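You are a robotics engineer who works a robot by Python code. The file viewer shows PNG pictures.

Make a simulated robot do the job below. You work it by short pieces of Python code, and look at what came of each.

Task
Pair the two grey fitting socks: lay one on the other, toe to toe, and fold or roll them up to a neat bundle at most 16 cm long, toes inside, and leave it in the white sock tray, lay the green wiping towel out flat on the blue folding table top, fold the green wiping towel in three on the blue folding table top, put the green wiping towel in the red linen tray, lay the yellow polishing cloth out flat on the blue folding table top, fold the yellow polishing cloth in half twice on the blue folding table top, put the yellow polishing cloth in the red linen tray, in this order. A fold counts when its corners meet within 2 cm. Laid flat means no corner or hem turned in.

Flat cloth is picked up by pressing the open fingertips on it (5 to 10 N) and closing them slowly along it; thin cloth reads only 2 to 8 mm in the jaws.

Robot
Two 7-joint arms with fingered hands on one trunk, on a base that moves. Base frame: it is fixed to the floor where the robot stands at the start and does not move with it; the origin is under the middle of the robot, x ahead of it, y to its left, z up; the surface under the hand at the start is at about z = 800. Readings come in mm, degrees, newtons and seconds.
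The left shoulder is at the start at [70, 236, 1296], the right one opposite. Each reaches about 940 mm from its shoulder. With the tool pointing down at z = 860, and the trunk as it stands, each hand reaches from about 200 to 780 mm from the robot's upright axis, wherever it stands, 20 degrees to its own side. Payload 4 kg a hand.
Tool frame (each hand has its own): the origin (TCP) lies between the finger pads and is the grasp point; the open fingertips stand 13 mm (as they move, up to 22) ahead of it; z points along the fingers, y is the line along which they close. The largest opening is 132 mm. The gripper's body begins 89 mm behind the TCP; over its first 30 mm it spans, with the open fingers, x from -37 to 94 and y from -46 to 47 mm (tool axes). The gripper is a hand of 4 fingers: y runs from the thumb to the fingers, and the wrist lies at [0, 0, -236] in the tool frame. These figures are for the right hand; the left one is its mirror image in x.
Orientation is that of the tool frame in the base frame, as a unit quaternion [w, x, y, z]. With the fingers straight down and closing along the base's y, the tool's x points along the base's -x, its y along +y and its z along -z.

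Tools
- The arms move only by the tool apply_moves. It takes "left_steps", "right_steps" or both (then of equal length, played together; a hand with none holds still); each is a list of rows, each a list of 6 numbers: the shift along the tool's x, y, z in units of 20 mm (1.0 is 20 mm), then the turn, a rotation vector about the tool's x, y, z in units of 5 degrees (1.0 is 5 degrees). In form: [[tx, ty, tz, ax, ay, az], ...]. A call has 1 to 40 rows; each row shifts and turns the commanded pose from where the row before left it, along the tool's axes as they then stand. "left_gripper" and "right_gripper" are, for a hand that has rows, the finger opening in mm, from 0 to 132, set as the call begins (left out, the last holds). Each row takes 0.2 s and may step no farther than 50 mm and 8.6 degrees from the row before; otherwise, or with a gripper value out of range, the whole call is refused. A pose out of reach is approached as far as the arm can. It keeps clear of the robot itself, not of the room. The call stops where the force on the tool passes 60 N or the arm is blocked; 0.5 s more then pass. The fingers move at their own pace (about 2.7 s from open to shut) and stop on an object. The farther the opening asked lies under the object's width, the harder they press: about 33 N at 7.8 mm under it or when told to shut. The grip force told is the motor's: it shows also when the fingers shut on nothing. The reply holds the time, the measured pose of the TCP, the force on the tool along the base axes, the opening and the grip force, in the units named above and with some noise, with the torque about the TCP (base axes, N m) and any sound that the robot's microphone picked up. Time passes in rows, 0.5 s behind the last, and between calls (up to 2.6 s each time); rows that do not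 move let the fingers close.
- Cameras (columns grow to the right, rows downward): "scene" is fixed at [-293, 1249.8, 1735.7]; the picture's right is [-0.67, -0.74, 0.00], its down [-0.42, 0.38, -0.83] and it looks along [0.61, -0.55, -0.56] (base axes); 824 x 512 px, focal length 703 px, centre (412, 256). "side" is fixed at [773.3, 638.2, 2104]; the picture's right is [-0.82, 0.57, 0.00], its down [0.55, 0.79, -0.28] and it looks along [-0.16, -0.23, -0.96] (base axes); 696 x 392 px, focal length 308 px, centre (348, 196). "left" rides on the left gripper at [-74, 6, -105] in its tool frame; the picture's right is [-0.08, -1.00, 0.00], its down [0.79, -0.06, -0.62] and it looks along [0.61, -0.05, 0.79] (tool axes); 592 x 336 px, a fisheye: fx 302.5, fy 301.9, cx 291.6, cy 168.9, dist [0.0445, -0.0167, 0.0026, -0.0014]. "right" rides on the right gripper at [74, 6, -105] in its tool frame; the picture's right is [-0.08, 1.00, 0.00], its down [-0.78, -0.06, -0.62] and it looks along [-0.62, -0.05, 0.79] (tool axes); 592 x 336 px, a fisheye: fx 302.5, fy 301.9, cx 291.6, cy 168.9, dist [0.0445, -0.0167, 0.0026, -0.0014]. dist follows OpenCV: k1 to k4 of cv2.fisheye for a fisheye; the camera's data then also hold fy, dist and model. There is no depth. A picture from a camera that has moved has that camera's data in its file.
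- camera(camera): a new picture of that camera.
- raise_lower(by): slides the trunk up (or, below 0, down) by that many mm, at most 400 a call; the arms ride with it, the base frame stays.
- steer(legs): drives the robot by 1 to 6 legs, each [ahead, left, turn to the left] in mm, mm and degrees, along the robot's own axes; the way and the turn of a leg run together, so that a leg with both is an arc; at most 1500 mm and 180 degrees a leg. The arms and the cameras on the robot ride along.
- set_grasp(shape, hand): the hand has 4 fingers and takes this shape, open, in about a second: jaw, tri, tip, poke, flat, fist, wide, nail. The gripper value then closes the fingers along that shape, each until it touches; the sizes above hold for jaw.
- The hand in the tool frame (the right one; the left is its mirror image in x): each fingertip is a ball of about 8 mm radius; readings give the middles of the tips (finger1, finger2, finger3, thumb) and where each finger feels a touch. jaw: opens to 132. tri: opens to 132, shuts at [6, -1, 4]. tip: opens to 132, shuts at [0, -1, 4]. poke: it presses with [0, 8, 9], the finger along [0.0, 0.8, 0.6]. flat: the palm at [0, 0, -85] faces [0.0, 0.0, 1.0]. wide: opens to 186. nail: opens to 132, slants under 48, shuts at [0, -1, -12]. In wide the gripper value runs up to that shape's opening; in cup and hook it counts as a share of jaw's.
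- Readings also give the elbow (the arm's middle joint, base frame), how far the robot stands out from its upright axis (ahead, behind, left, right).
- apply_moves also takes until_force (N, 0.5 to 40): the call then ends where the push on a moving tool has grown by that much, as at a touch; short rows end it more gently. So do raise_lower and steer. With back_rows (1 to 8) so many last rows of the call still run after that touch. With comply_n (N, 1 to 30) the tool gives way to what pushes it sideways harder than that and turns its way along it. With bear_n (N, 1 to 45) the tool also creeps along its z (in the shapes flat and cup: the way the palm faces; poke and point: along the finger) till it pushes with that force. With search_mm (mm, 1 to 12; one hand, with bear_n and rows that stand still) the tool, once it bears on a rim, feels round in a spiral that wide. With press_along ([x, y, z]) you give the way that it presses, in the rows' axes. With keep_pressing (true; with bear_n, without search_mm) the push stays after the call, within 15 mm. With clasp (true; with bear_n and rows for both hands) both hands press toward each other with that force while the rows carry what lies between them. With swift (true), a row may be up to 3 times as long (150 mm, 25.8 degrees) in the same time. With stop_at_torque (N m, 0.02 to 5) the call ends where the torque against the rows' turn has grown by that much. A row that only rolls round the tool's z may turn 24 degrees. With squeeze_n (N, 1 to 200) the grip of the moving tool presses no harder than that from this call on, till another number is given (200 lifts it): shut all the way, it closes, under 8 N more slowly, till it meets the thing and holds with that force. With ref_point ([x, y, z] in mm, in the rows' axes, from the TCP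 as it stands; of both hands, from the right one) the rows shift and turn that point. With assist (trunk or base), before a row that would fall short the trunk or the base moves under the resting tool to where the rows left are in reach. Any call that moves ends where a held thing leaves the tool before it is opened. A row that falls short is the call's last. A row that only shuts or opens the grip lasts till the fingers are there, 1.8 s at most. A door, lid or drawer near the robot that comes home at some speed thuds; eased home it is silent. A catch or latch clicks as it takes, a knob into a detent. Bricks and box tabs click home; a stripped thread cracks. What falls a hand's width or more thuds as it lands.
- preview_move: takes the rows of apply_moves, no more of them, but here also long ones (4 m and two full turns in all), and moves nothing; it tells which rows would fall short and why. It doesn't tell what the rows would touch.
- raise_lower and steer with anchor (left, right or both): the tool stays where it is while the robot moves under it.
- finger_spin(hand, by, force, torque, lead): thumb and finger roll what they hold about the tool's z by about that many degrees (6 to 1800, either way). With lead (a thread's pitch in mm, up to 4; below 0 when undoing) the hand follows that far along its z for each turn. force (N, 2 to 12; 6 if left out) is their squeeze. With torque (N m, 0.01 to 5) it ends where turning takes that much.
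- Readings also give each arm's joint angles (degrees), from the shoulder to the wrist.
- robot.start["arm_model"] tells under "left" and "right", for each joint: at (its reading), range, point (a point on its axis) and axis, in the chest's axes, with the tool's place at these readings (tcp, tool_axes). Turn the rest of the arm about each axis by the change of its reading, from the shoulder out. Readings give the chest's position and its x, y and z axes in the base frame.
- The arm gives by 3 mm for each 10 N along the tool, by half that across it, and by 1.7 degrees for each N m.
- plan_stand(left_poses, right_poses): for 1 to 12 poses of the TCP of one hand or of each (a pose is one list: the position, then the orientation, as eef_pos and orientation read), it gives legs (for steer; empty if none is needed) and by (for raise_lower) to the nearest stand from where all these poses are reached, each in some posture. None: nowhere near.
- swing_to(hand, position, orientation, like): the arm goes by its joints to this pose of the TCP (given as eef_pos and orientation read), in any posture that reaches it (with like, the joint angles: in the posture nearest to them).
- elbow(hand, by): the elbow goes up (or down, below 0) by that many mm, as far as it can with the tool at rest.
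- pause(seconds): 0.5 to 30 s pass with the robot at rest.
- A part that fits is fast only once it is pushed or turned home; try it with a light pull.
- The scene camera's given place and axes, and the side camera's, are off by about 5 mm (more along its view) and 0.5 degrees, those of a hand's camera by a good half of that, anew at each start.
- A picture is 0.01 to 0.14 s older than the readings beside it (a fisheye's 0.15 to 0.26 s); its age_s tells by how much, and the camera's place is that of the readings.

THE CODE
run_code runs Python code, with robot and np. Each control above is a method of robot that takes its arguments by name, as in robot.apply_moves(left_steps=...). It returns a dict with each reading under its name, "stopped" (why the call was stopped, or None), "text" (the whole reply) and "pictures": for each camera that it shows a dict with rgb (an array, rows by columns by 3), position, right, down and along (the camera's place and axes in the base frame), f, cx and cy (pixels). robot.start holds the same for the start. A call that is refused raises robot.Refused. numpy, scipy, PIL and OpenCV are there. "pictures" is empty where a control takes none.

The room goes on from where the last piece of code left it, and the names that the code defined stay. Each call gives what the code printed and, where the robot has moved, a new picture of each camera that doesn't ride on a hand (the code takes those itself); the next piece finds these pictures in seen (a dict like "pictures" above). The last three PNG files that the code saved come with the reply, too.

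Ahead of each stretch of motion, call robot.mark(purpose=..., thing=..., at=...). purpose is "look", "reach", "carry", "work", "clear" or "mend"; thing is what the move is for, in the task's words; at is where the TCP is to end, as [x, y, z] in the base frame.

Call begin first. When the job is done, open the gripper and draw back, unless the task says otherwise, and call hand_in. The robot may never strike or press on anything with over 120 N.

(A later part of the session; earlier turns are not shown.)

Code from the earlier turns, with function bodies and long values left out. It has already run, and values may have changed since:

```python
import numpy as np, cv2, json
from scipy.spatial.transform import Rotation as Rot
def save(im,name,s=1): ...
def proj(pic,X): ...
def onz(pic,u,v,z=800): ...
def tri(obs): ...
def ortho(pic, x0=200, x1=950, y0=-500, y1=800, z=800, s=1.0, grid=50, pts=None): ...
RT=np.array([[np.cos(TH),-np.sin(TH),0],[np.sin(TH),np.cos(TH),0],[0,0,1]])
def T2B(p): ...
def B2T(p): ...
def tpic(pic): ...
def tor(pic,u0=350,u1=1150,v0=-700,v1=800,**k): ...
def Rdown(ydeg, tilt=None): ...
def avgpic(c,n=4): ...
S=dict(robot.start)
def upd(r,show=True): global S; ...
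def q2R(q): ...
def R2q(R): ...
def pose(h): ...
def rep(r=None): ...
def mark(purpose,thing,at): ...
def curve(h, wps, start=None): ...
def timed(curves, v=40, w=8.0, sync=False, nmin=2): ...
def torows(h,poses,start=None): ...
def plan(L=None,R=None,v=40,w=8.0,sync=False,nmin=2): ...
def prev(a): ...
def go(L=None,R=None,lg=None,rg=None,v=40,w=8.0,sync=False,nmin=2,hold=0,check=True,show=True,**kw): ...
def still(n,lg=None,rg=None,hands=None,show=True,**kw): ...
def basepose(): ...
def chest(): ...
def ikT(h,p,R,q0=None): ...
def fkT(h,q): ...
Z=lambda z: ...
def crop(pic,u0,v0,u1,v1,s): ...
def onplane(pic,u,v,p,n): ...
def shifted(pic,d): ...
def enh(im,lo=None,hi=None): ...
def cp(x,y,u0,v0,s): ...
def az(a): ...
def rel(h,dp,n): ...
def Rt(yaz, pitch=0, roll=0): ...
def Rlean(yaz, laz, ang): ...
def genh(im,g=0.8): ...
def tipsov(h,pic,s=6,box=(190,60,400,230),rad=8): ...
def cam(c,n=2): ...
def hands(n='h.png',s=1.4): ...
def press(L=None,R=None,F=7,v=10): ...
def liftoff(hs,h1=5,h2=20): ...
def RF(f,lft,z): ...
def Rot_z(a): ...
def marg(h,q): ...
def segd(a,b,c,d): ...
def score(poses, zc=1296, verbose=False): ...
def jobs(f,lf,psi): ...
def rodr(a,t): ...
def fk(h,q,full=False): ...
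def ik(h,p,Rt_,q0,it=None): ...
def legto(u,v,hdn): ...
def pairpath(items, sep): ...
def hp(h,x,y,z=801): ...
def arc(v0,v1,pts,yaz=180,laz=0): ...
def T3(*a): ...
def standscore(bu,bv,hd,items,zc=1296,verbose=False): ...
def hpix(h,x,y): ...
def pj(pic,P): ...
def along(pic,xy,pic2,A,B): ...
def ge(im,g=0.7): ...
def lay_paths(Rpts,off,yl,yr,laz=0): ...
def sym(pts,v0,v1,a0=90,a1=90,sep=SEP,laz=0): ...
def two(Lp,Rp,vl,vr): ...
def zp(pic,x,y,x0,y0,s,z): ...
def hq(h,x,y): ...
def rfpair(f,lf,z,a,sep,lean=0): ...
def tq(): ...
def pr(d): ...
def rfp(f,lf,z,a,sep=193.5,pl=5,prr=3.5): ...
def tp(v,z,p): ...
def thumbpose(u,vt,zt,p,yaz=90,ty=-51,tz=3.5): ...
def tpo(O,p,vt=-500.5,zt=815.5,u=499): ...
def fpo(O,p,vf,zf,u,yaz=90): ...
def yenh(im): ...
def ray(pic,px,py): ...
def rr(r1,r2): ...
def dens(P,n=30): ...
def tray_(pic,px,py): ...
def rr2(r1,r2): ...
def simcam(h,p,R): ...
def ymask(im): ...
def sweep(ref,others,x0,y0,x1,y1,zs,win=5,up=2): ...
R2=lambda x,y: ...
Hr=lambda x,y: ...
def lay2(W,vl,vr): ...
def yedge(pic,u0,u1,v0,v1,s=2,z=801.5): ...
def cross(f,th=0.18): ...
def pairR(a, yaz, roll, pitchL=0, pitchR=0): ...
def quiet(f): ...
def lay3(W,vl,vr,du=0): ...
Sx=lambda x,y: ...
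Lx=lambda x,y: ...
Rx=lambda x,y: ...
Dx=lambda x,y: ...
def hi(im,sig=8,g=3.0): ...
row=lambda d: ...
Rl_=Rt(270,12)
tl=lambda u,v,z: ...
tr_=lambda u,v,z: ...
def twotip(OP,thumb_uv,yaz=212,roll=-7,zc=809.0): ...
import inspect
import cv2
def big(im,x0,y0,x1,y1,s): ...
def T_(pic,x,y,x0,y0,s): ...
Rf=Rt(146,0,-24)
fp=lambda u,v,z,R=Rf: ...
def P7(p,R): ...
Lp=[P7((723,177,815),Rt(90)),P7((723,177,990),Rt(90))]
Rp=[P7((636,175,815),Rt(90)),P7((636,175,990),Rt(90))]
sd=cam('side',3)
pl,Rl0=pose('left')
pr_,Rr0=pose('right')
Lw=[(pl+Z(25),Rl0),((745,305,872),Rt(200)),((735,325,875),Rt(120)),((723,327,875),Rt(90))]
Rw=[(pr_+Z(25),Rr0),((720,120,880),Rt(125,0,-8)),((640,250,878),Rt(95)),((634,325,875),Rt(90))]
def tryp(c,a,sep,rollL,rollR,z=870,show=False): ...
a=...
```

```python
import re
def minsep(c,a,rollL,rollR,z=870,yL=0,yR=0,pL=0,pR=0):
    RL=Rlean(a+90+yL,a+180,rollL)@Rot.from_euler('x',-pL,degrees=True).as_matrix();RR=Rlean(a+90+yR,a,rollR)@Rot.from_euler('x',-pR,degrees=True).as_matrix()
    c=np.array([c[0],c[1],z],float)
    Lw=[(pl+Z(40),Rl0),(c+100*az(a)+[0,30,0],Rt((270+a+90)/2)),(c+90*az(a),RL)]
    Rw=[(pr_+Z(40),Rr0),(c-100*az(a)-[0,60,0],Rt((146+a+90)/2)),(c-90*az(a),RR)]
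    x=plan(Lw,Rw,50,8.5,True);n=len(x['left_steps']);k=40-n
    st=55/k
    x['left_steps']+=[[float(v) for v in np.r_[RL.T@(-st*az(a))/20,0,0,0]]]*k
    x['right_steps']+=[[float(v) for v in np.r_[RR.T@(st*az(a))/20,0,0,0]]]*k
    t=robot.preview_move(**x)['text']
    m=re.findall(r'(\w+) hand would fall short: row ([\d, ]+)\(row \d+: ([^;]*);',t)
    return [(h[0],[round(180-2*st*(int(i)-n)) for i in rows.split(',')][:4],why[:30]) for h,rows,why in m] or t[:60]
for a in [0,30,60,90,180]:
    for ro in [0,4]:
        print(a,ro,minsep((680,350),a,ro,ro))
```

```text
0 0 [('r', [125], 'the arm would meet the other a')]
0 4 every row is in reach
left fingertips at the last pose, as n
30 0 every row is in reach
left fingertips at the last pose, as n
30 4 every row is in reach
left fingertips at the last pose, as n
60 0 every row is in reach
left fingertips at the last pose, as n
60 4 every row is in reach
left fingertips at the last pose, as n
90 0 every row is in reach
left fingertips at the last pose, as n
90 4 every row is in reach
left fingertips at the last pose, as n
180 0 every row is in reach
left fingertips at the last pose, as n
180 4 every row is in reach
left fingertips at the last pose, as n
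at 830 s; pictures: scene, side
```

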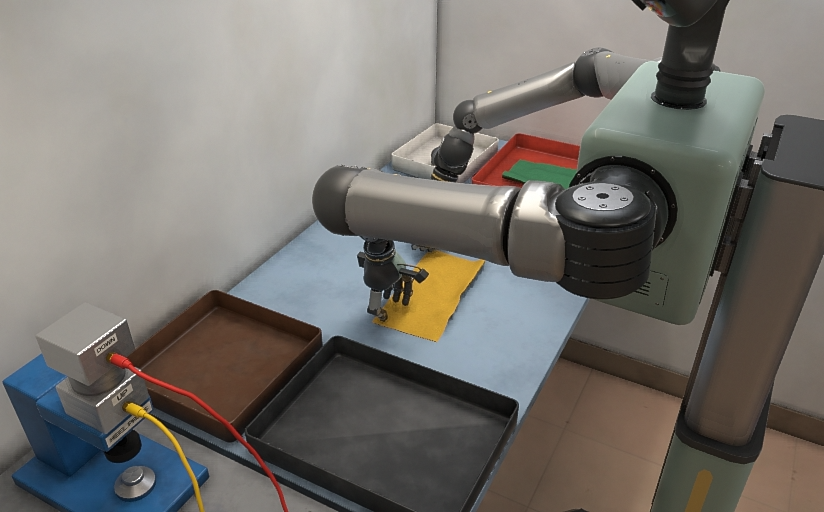

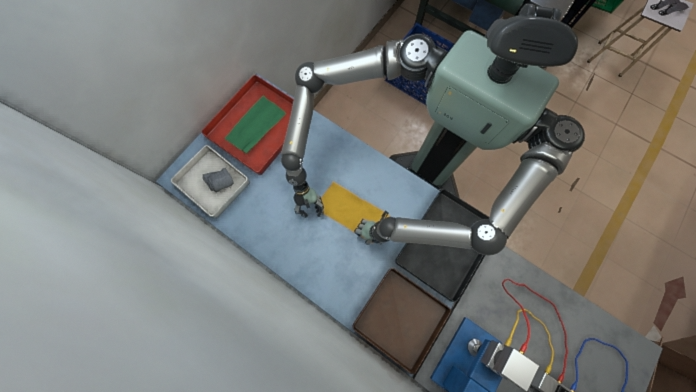

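```python
mark('reach','yellow polishing cloth',(723,177,875))
c=np.array([702,362,880.]);a_=19
Lw=[(pl+Z(25),Rl0),((748,325,876),Rt(205)),(c+75*az(a_),Rt(a_+100)),(c+62*az(a_),Rt(a_+90))]
Rw=[(pr_+Z(25),Rr0),((725,120,882),Rt(135,0,-8)),(c-85*az(a_)-[0,50,0],Rt(a_+95)),(c-62*az(a_),Rt(a_+90))]
r_=go(Lw,Rw,lg=50,rg=50,sync=True,v=40)
l,r=hands('h.png');l0,r0=l,r
sc=cam('scene',4)
save(tor(sc,540,860,-40,400,s=3,z=803,grid=20),'a.png',1)
print(legto(199,330,-20))
```

```text
t 836.4 stopped: None
   > left joints allow a turn about the tool's z of: [0.0, -270.0]
   > right joints allow a turn about the tool's z of: [0.0, -260.0]
   > stops so far: 1, the hardest at 92 N
  left [762.  382.  875.3] yaz 109.0 z [-0.01 -0.01 -1.  ] F [ 0.2 -0.3 -0.2] open 50.3 grip 0.1 q [96, 6, -122, 79, -60, 12, -86]
  right [644.9 337.7 876.5] yaz 108.9 z [ 0.   -0.01 -1.  ] F [-0.6  0.2  0.2] open 48.7 grip 0.0 q [88, 12, -108, 101, -72, -6, 69]
[4.805764553007892, -27.718158553830715, -19.1]
at 836 s; pictures: scene, side, h.png, a.png
```

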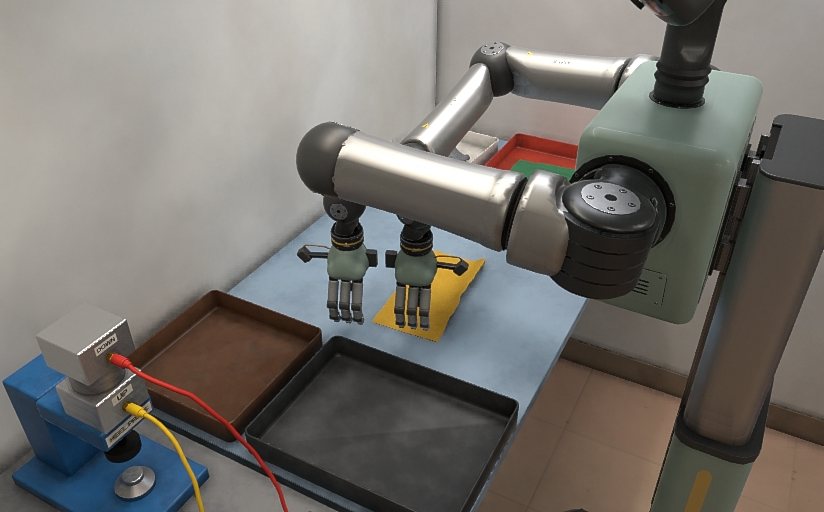

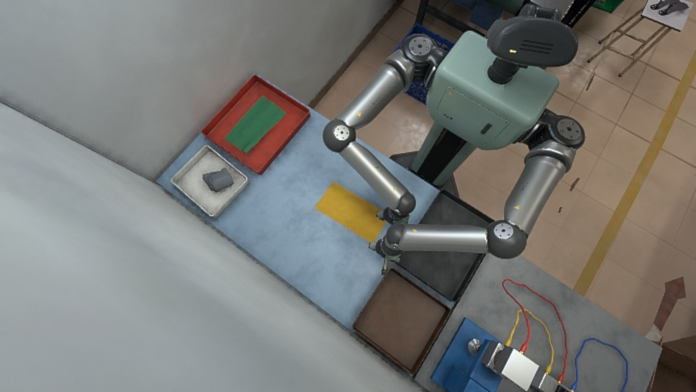

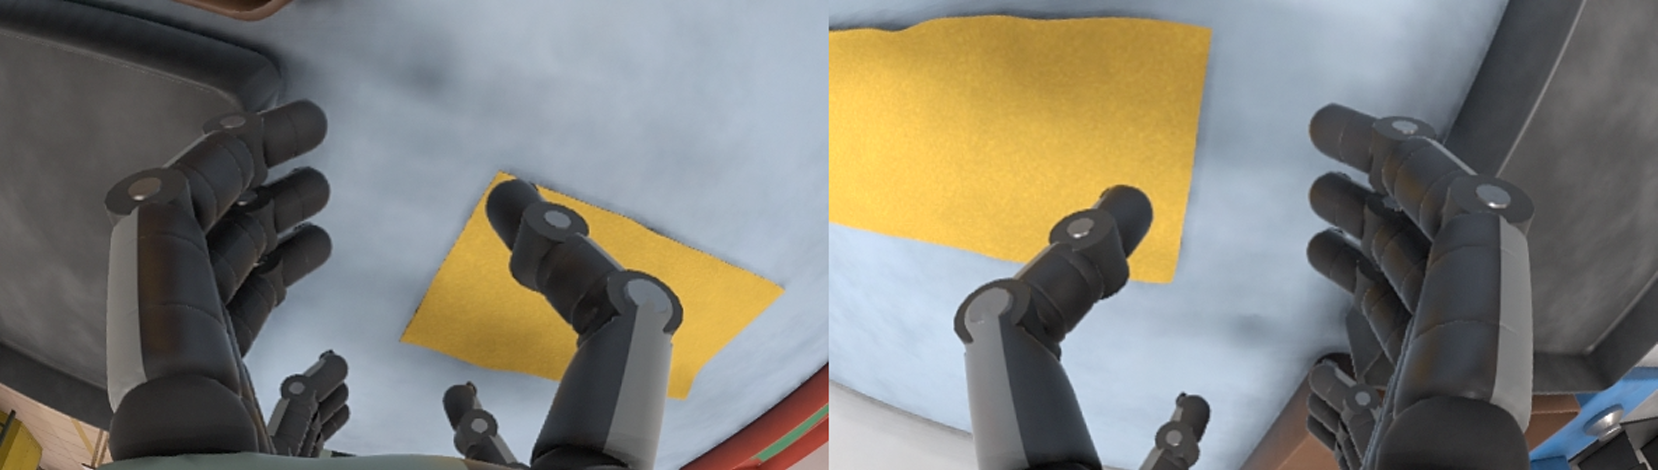

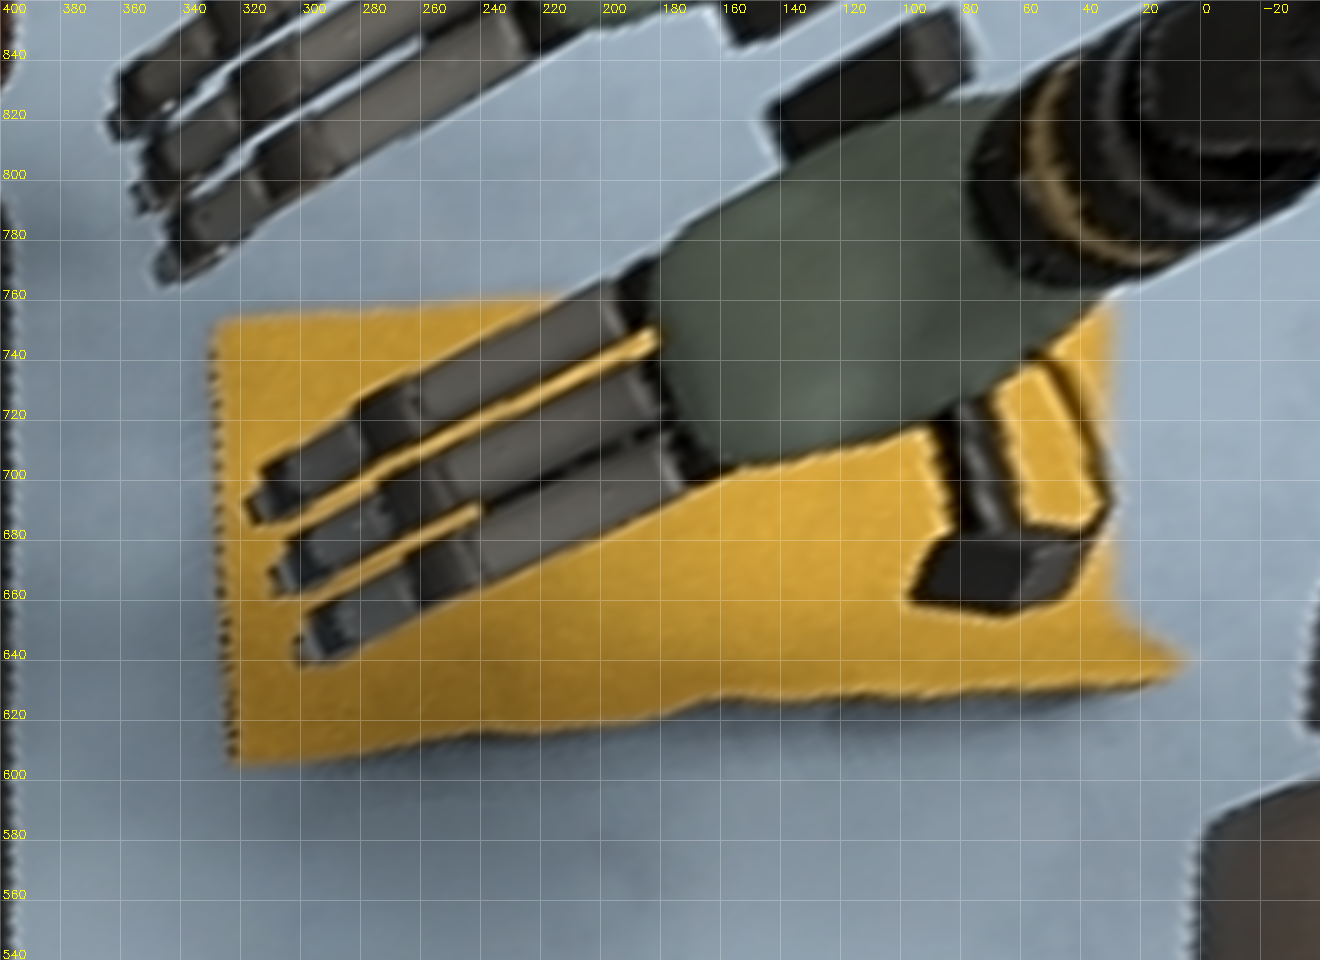

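```python
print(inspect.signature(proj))
im=big(sc['rgb'],290,190,480,335,7).copy()
tp=tpic(sc)
for h,sg in [('left',1),('right',-1)]:
    p,R=pose(h)
    for x in [0,37,50,60]:
        for z in [-89,-120,-150]:
            q=proj(tp,p+R@np.array([sg*x,0,z]));q=np.ravel(q)
            cv2.circle(im,(int((q[0]-290+.5)*7),int((q[1]-190+.5)*7)),3,(255,0,0) if x!=50 else (0,255,0),-1)
    for t in S[h+'_fingertips']:
        q=np.ravel(proj(tp,p+R@np.array(t)));cv2.circle(im,(int((q[0]-290+.5)*7),int((q[1]-190+.5)*7)),3,(255,255,0),-1)
save(genh(im,0.6),'a.png',1)
l=cam('left',4)
save(hi(big(l['rgb'],270,100,580,300,5),12,2),'b.png',1)
```

```text
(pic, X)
at 836 s; pictures: a.png, b.png
```

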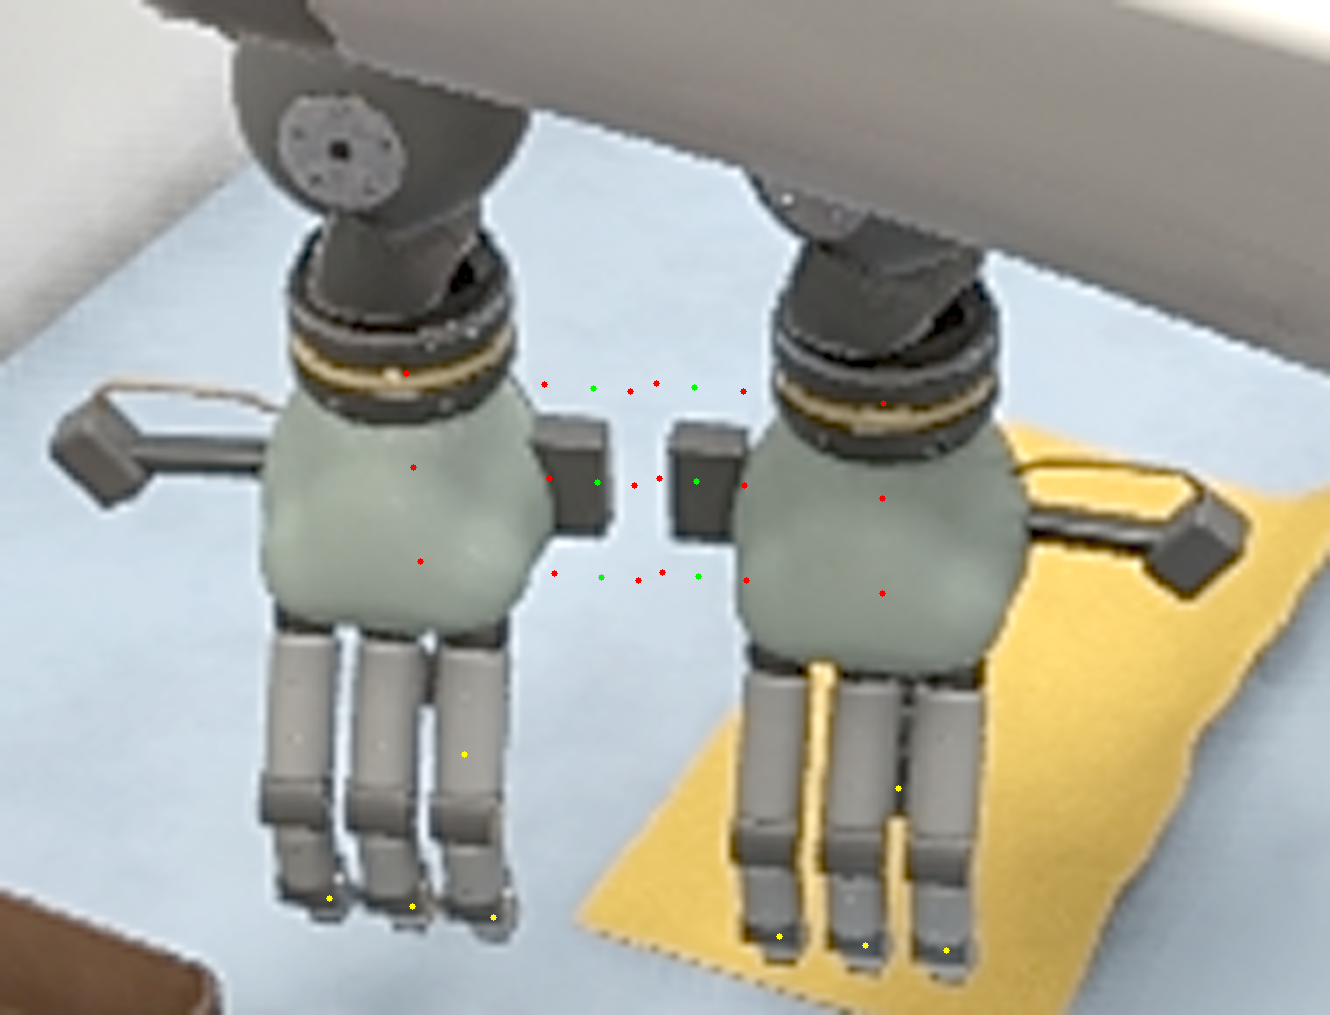

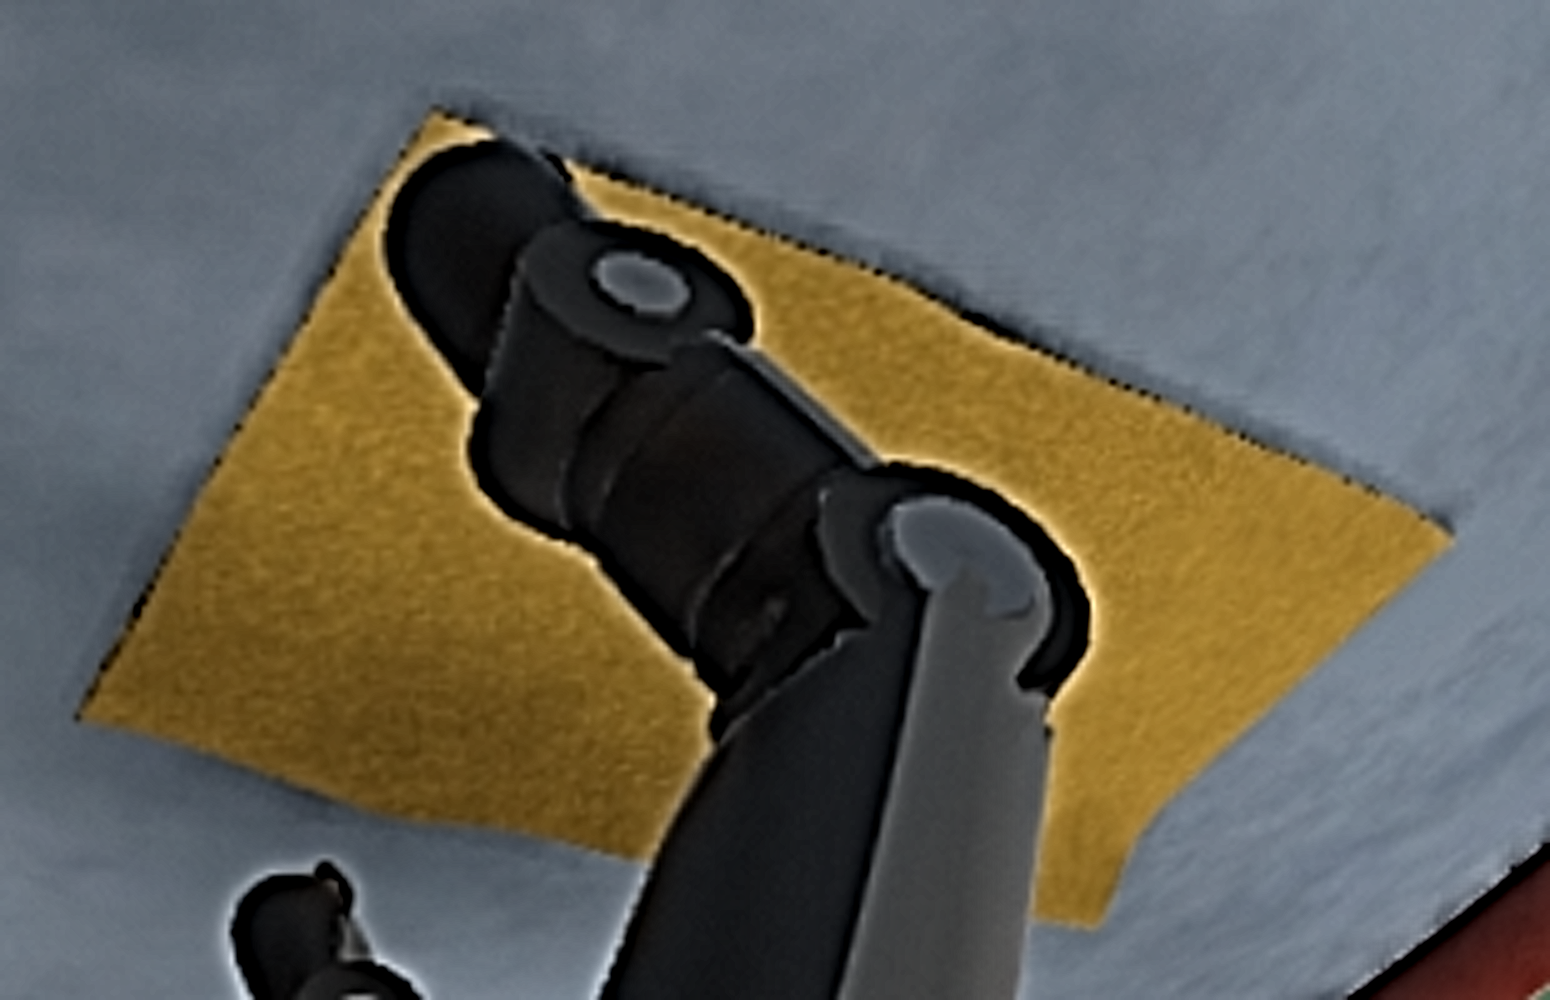

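```python
mark('reach','yellow polishing cloth',(740,177,875))
r_=upd(robot.steer(legs=[legto(199,330,-20)]),True);print(basepose())
l=cam('left',4);r=cam('right',4);sc=cam('scene',4);sd=cam('side',4)
save(tor(l,580,820,0,360,s=4,z=803,grid=20),'a.png',1)
save(tor(r,580,820,0,360,s=4,z=803,grid=20),'b.png',1)
save(genh(np.hstack([l['rgb'],r['rgb']]),0.8),'h.png',1.4)
```

```text
t 838.8 stopped: None
   > stops so far: 1, the hardest at 92 N
  left [739.5 172.4 876.7] yaz 90.0 z [-0.   -0.01 -1.  ] F [-0.5  1.7  0.5] open 50.3 grip 0.0 q [92, 8, -114, 78, -67, 8, -90]
  right [613.7 166.9 876.8] yaz 89.8 z [-0.   -0.01 -1.  ] F [0.6 0.1 0.2] open 48.7 grip 0.1 q [90, 12, -109, 102, -72, -4, 69]
(array([199.5, 330. ]), -19.9)
at 839 s; pictures: scene, side, a.png, b.png, h.png
```

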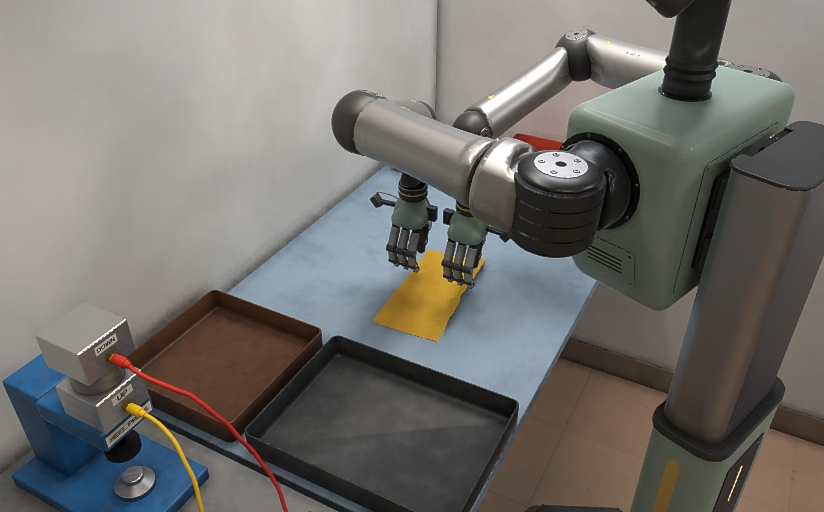

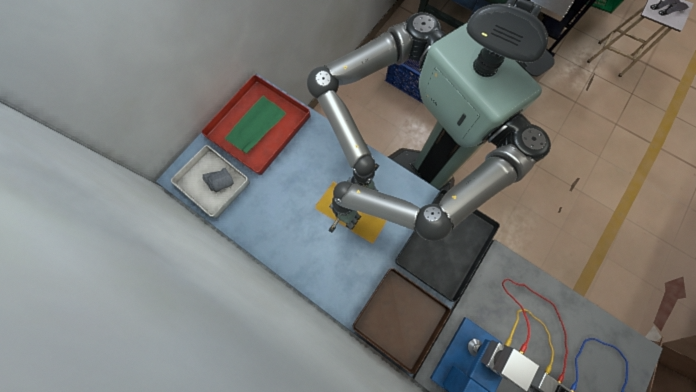

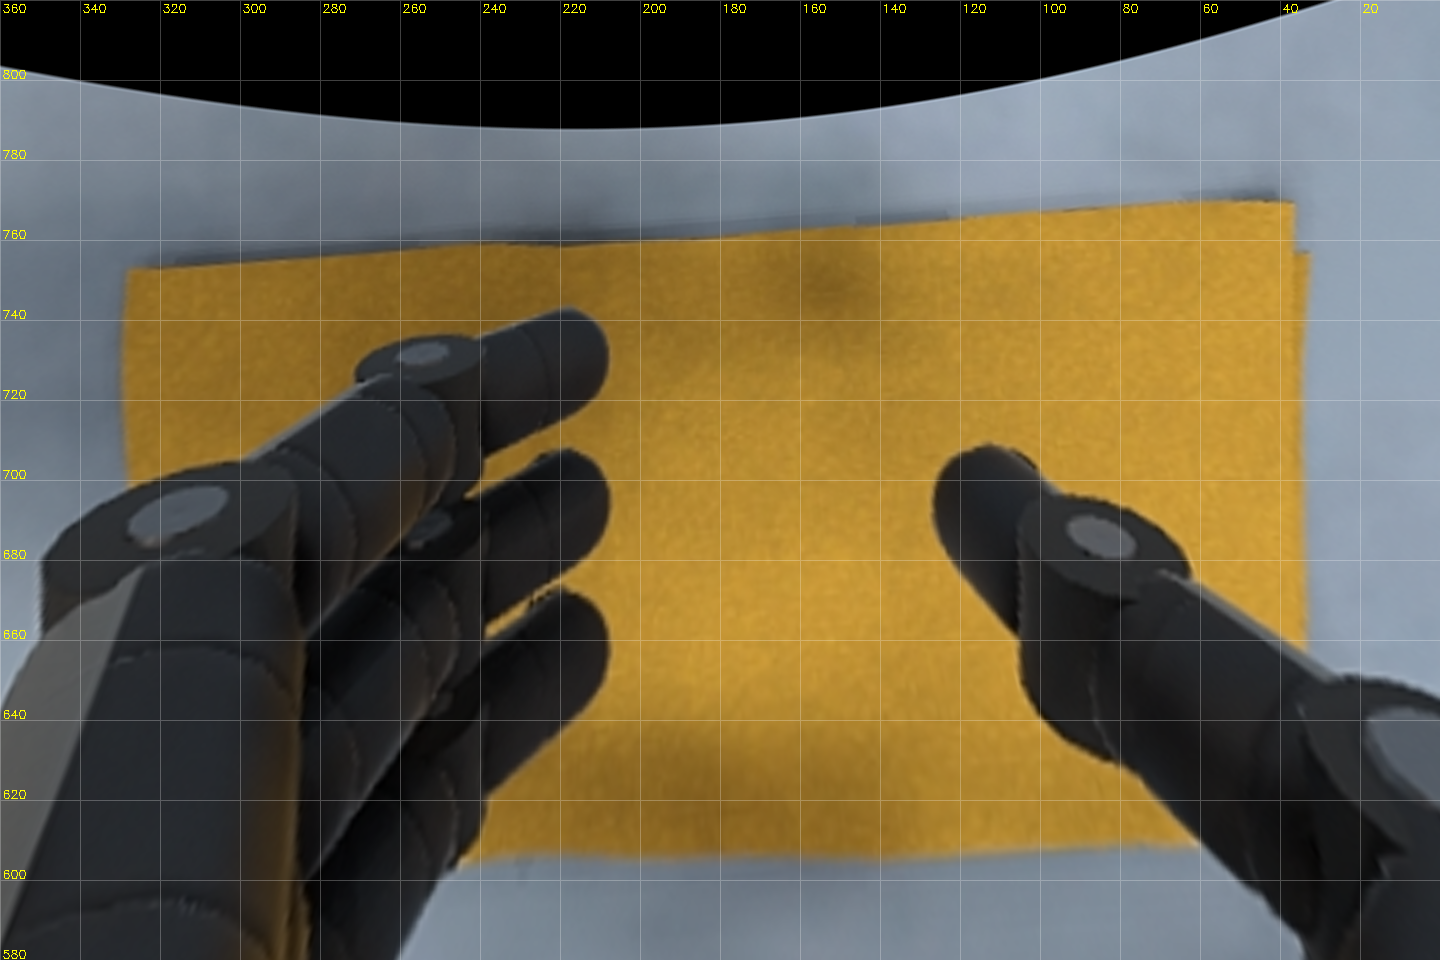

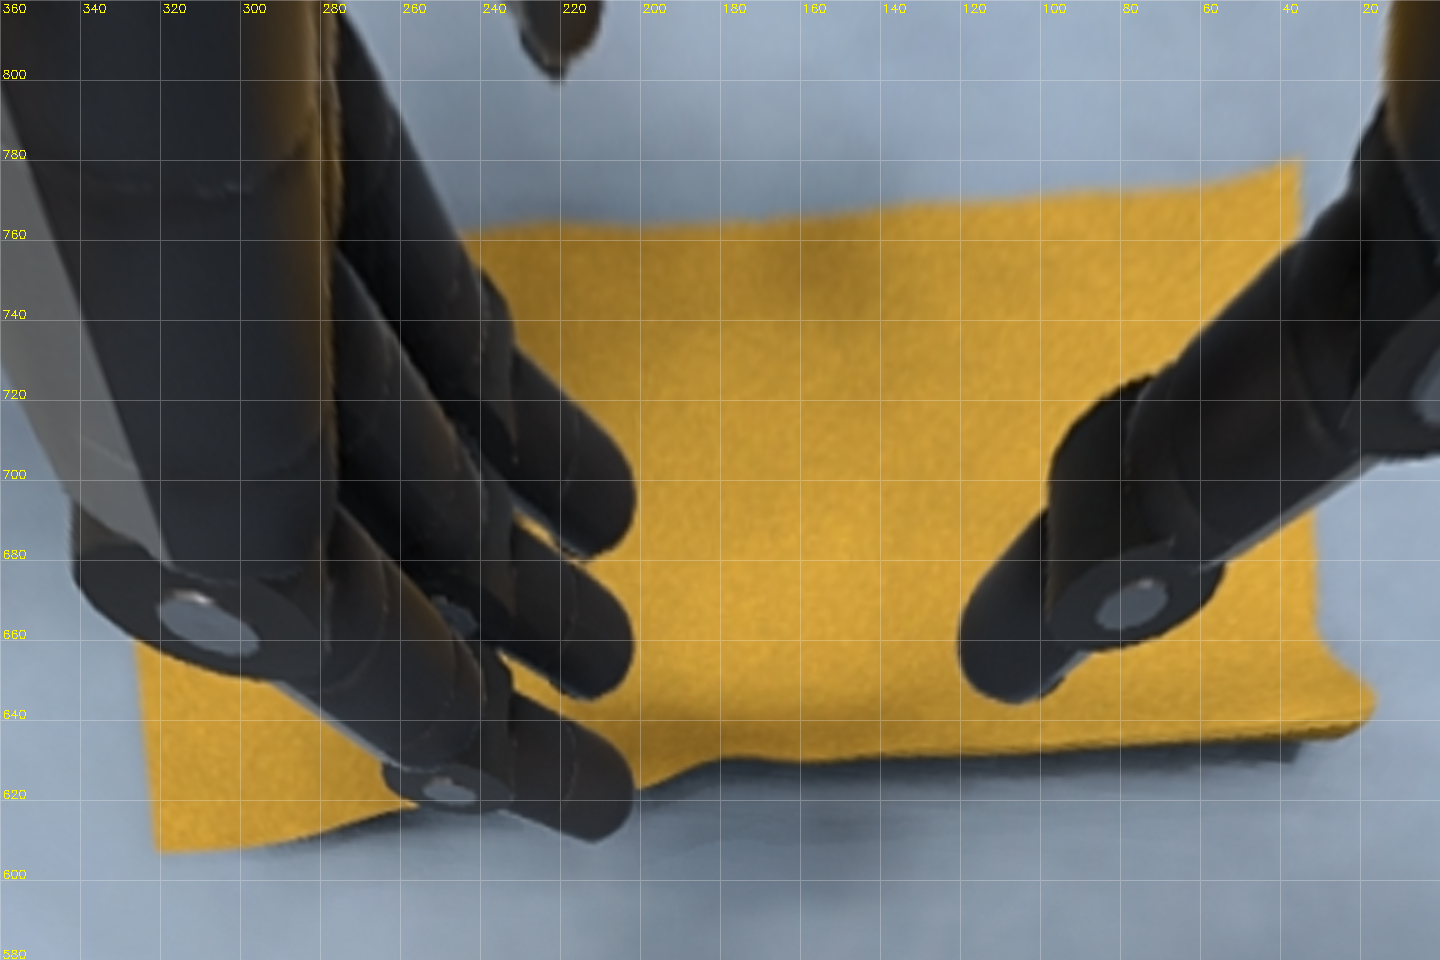

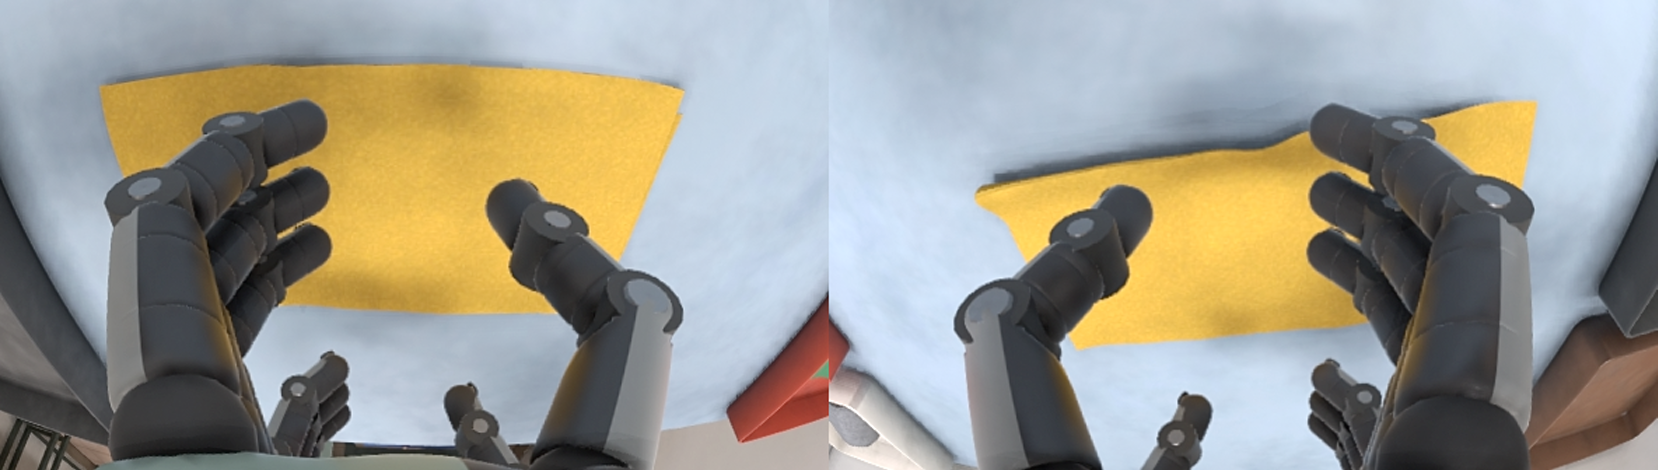

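```python
mark('mend','yellow polishing cloth',(621,108,816))
Rk=Rt(93)
r_=go(R=[((626,125,858),Rk),((632,108,840),Rk)],rg=100,v=14,hold=2,show=False)
print(S['right_fingertips'],S['right_opening'])
r=cam('right',2)
p,R=pose('right');print(p,[ (p+R@np.array(t)).round(1) for t in S['right_fingertips']])
save(genh(big(r['rgb'],0,0,592,250,2.6),0.8),'a.png',1)
l=cam('left',2)
save(genh(big(l['rgb'],200,0,592,300,3.5),0.8),'b.png',1)
```

```text
[[22.9, 57.7, 4.9], [-0.9, 58.2, 5.0], [-22.8, 58.2, 4.3], [-0.4, -59.7, 3.2]] 99.2
[632.07653587 106.01029571 837.7       ] [array([606.1, 162.4, 833. ]), array([629.9, 164.2, 832.8]), array([651.7, 165.4, 833.5]), array([635.7,  46.4, 834.4])]
at 841 s; pictures: scene, side, a.png, b.png
```

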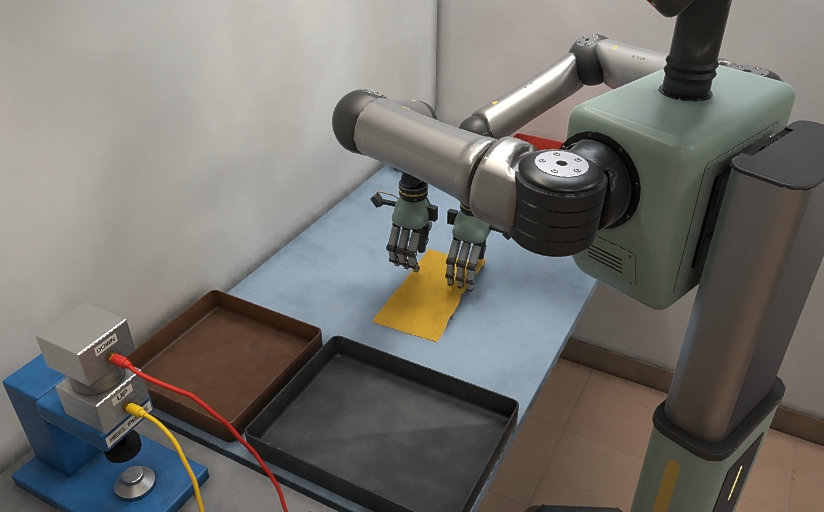

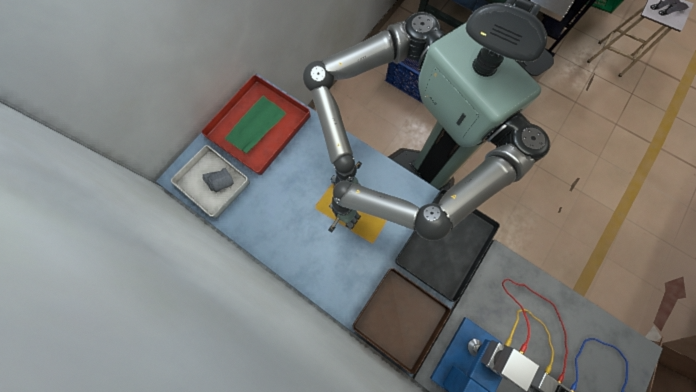

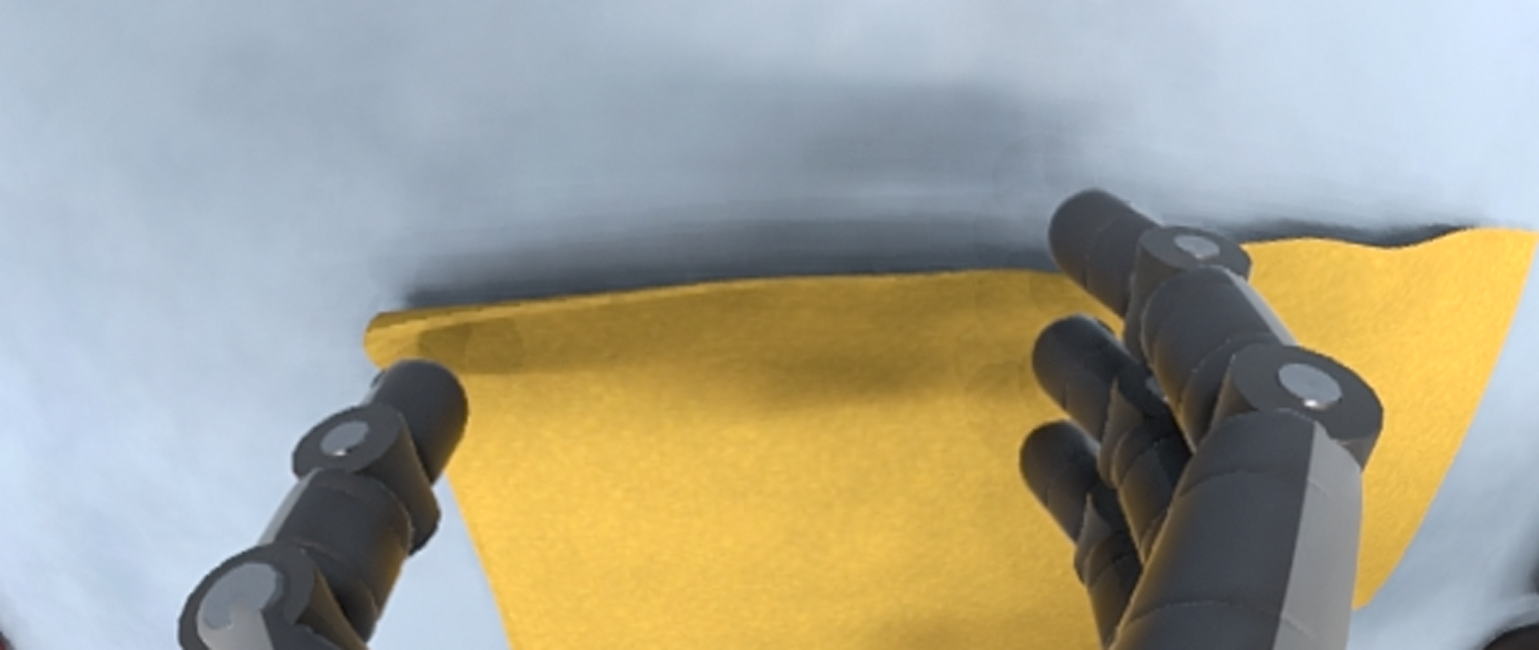

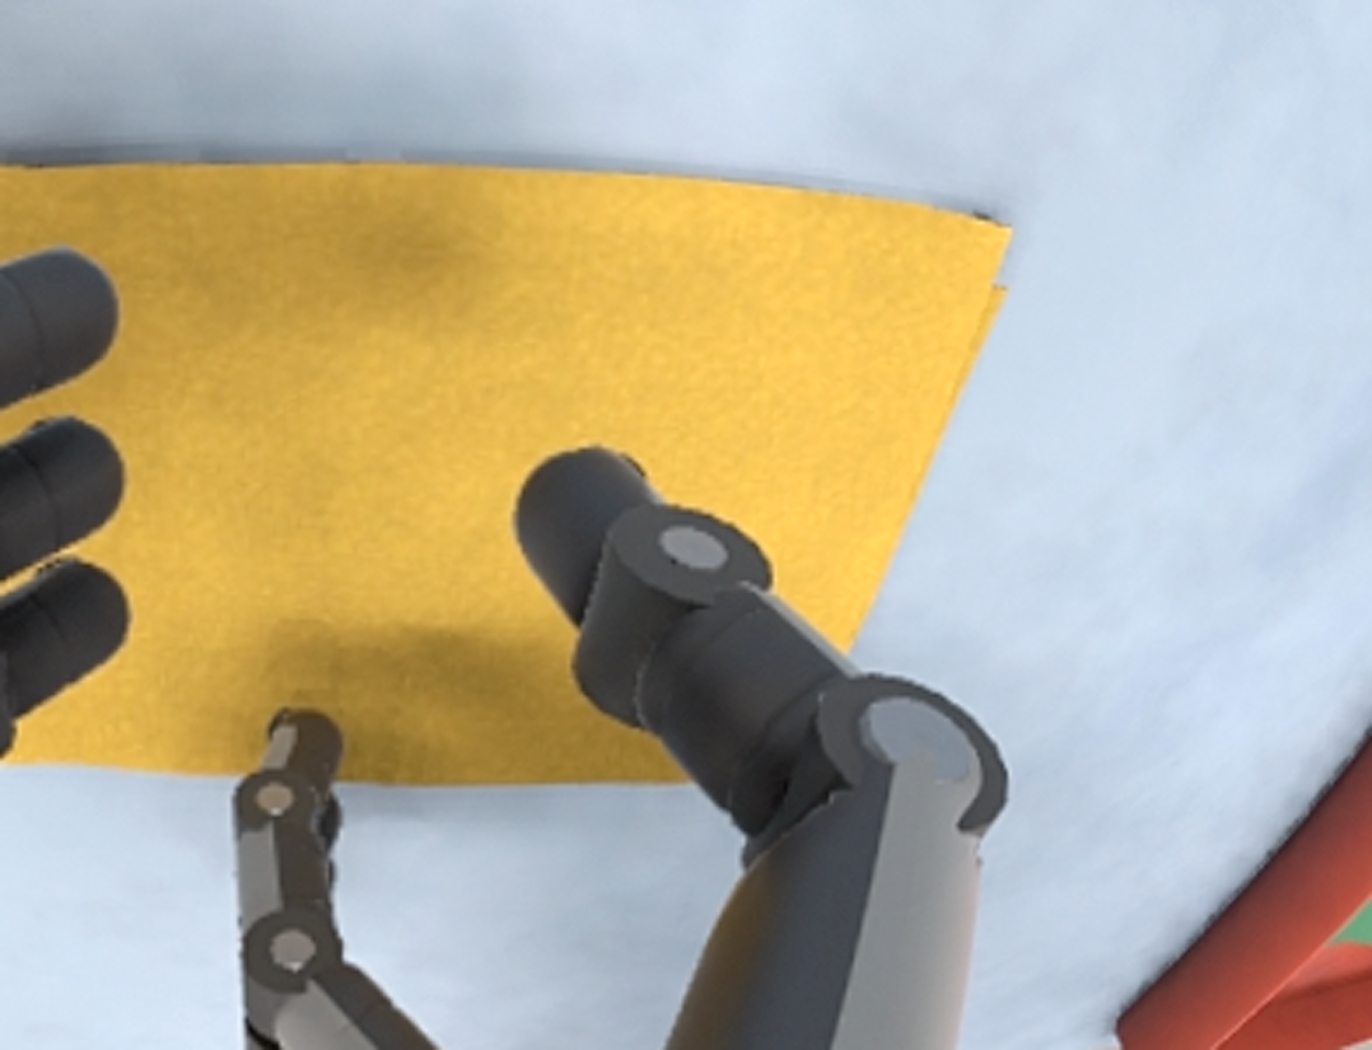

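```python
def onv(pic,x,y,v):
    o,d=tray_(pic,x,y);return (o+d*(v-o[1])/d[1]).round(1)
for x,y in [(378,315),(368,325),(364,342),(378,365),(450,485),(510,648)]:
    print((x,y),onv(r,*cp(x,y,0,0,2.6),31.5),zp(r,x,y,0,0,2.6,803))
```

```text
(378, 315) [627.3  31.5 815.8] [634.   23.8 803. ]
(368, 325) [626.9  31.5 820.6] [636.4  20.5 803. ]
(364, 342) [628.7  31.5 824. ] [640.6  18.1 803. ]
(378, 365) [635.5  31.5 821.7] [646.9  19.8 803. ]
(450, 485) [678.2  31.5 809. ] [683.4  28.1 803. ]
(510, 648) [741.6  31.5 809.8] [750.7  27.6 803. ]
at 841 s; pictures: none, as the robot has not moved
```

```python
r_=go(R=[((631,107,828),Rk),((626,107,822),Rk),((621,107,819),Rk)],v=4,show=False)
for i in range(3):
    r_=still(3,hands=['right'],bear_n=6,show=False)
    if S['right_contact_force'][2]>4: break
rep(r_)
r=cam('right',2);l=cam('left',3)
save(genh(big(r['rgb'],0,0,592,250,2.6),0.8),'a.png',1)
save(tor(l,580,820,0,360,s=4,z=803,grid=20),'b.png',1)
```

```text
t 844.5 stopped: None
   > left_mean force: [0.04, 0.18, 0.21]
   > right_mean force: [-0.01, -0.61, 5.36]
   > right joints allow a turn about the tool's z of: [120.0, -240.0]
   > stops so far: 1, the hardest at 92 N
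  left [738.9 170.3 875.7] yaz 90.0 z [-0.   -0.01 -1.  ] F [ 0.8  0.9 -0.1] open 50.3 grip 0.1 q [92, 8, -114, 78, -67, 8, -90]
  right [621.4 108.4 814.8] yaz 93.2 z [ 0.  0. -1.] F [-0.3 -0.9  8.1] open 100.9 grip 0.1 q [84, 18, -114, 96, -65, -8, 54]
at 845 s; pictures: scene, side, a.png, b.png
```

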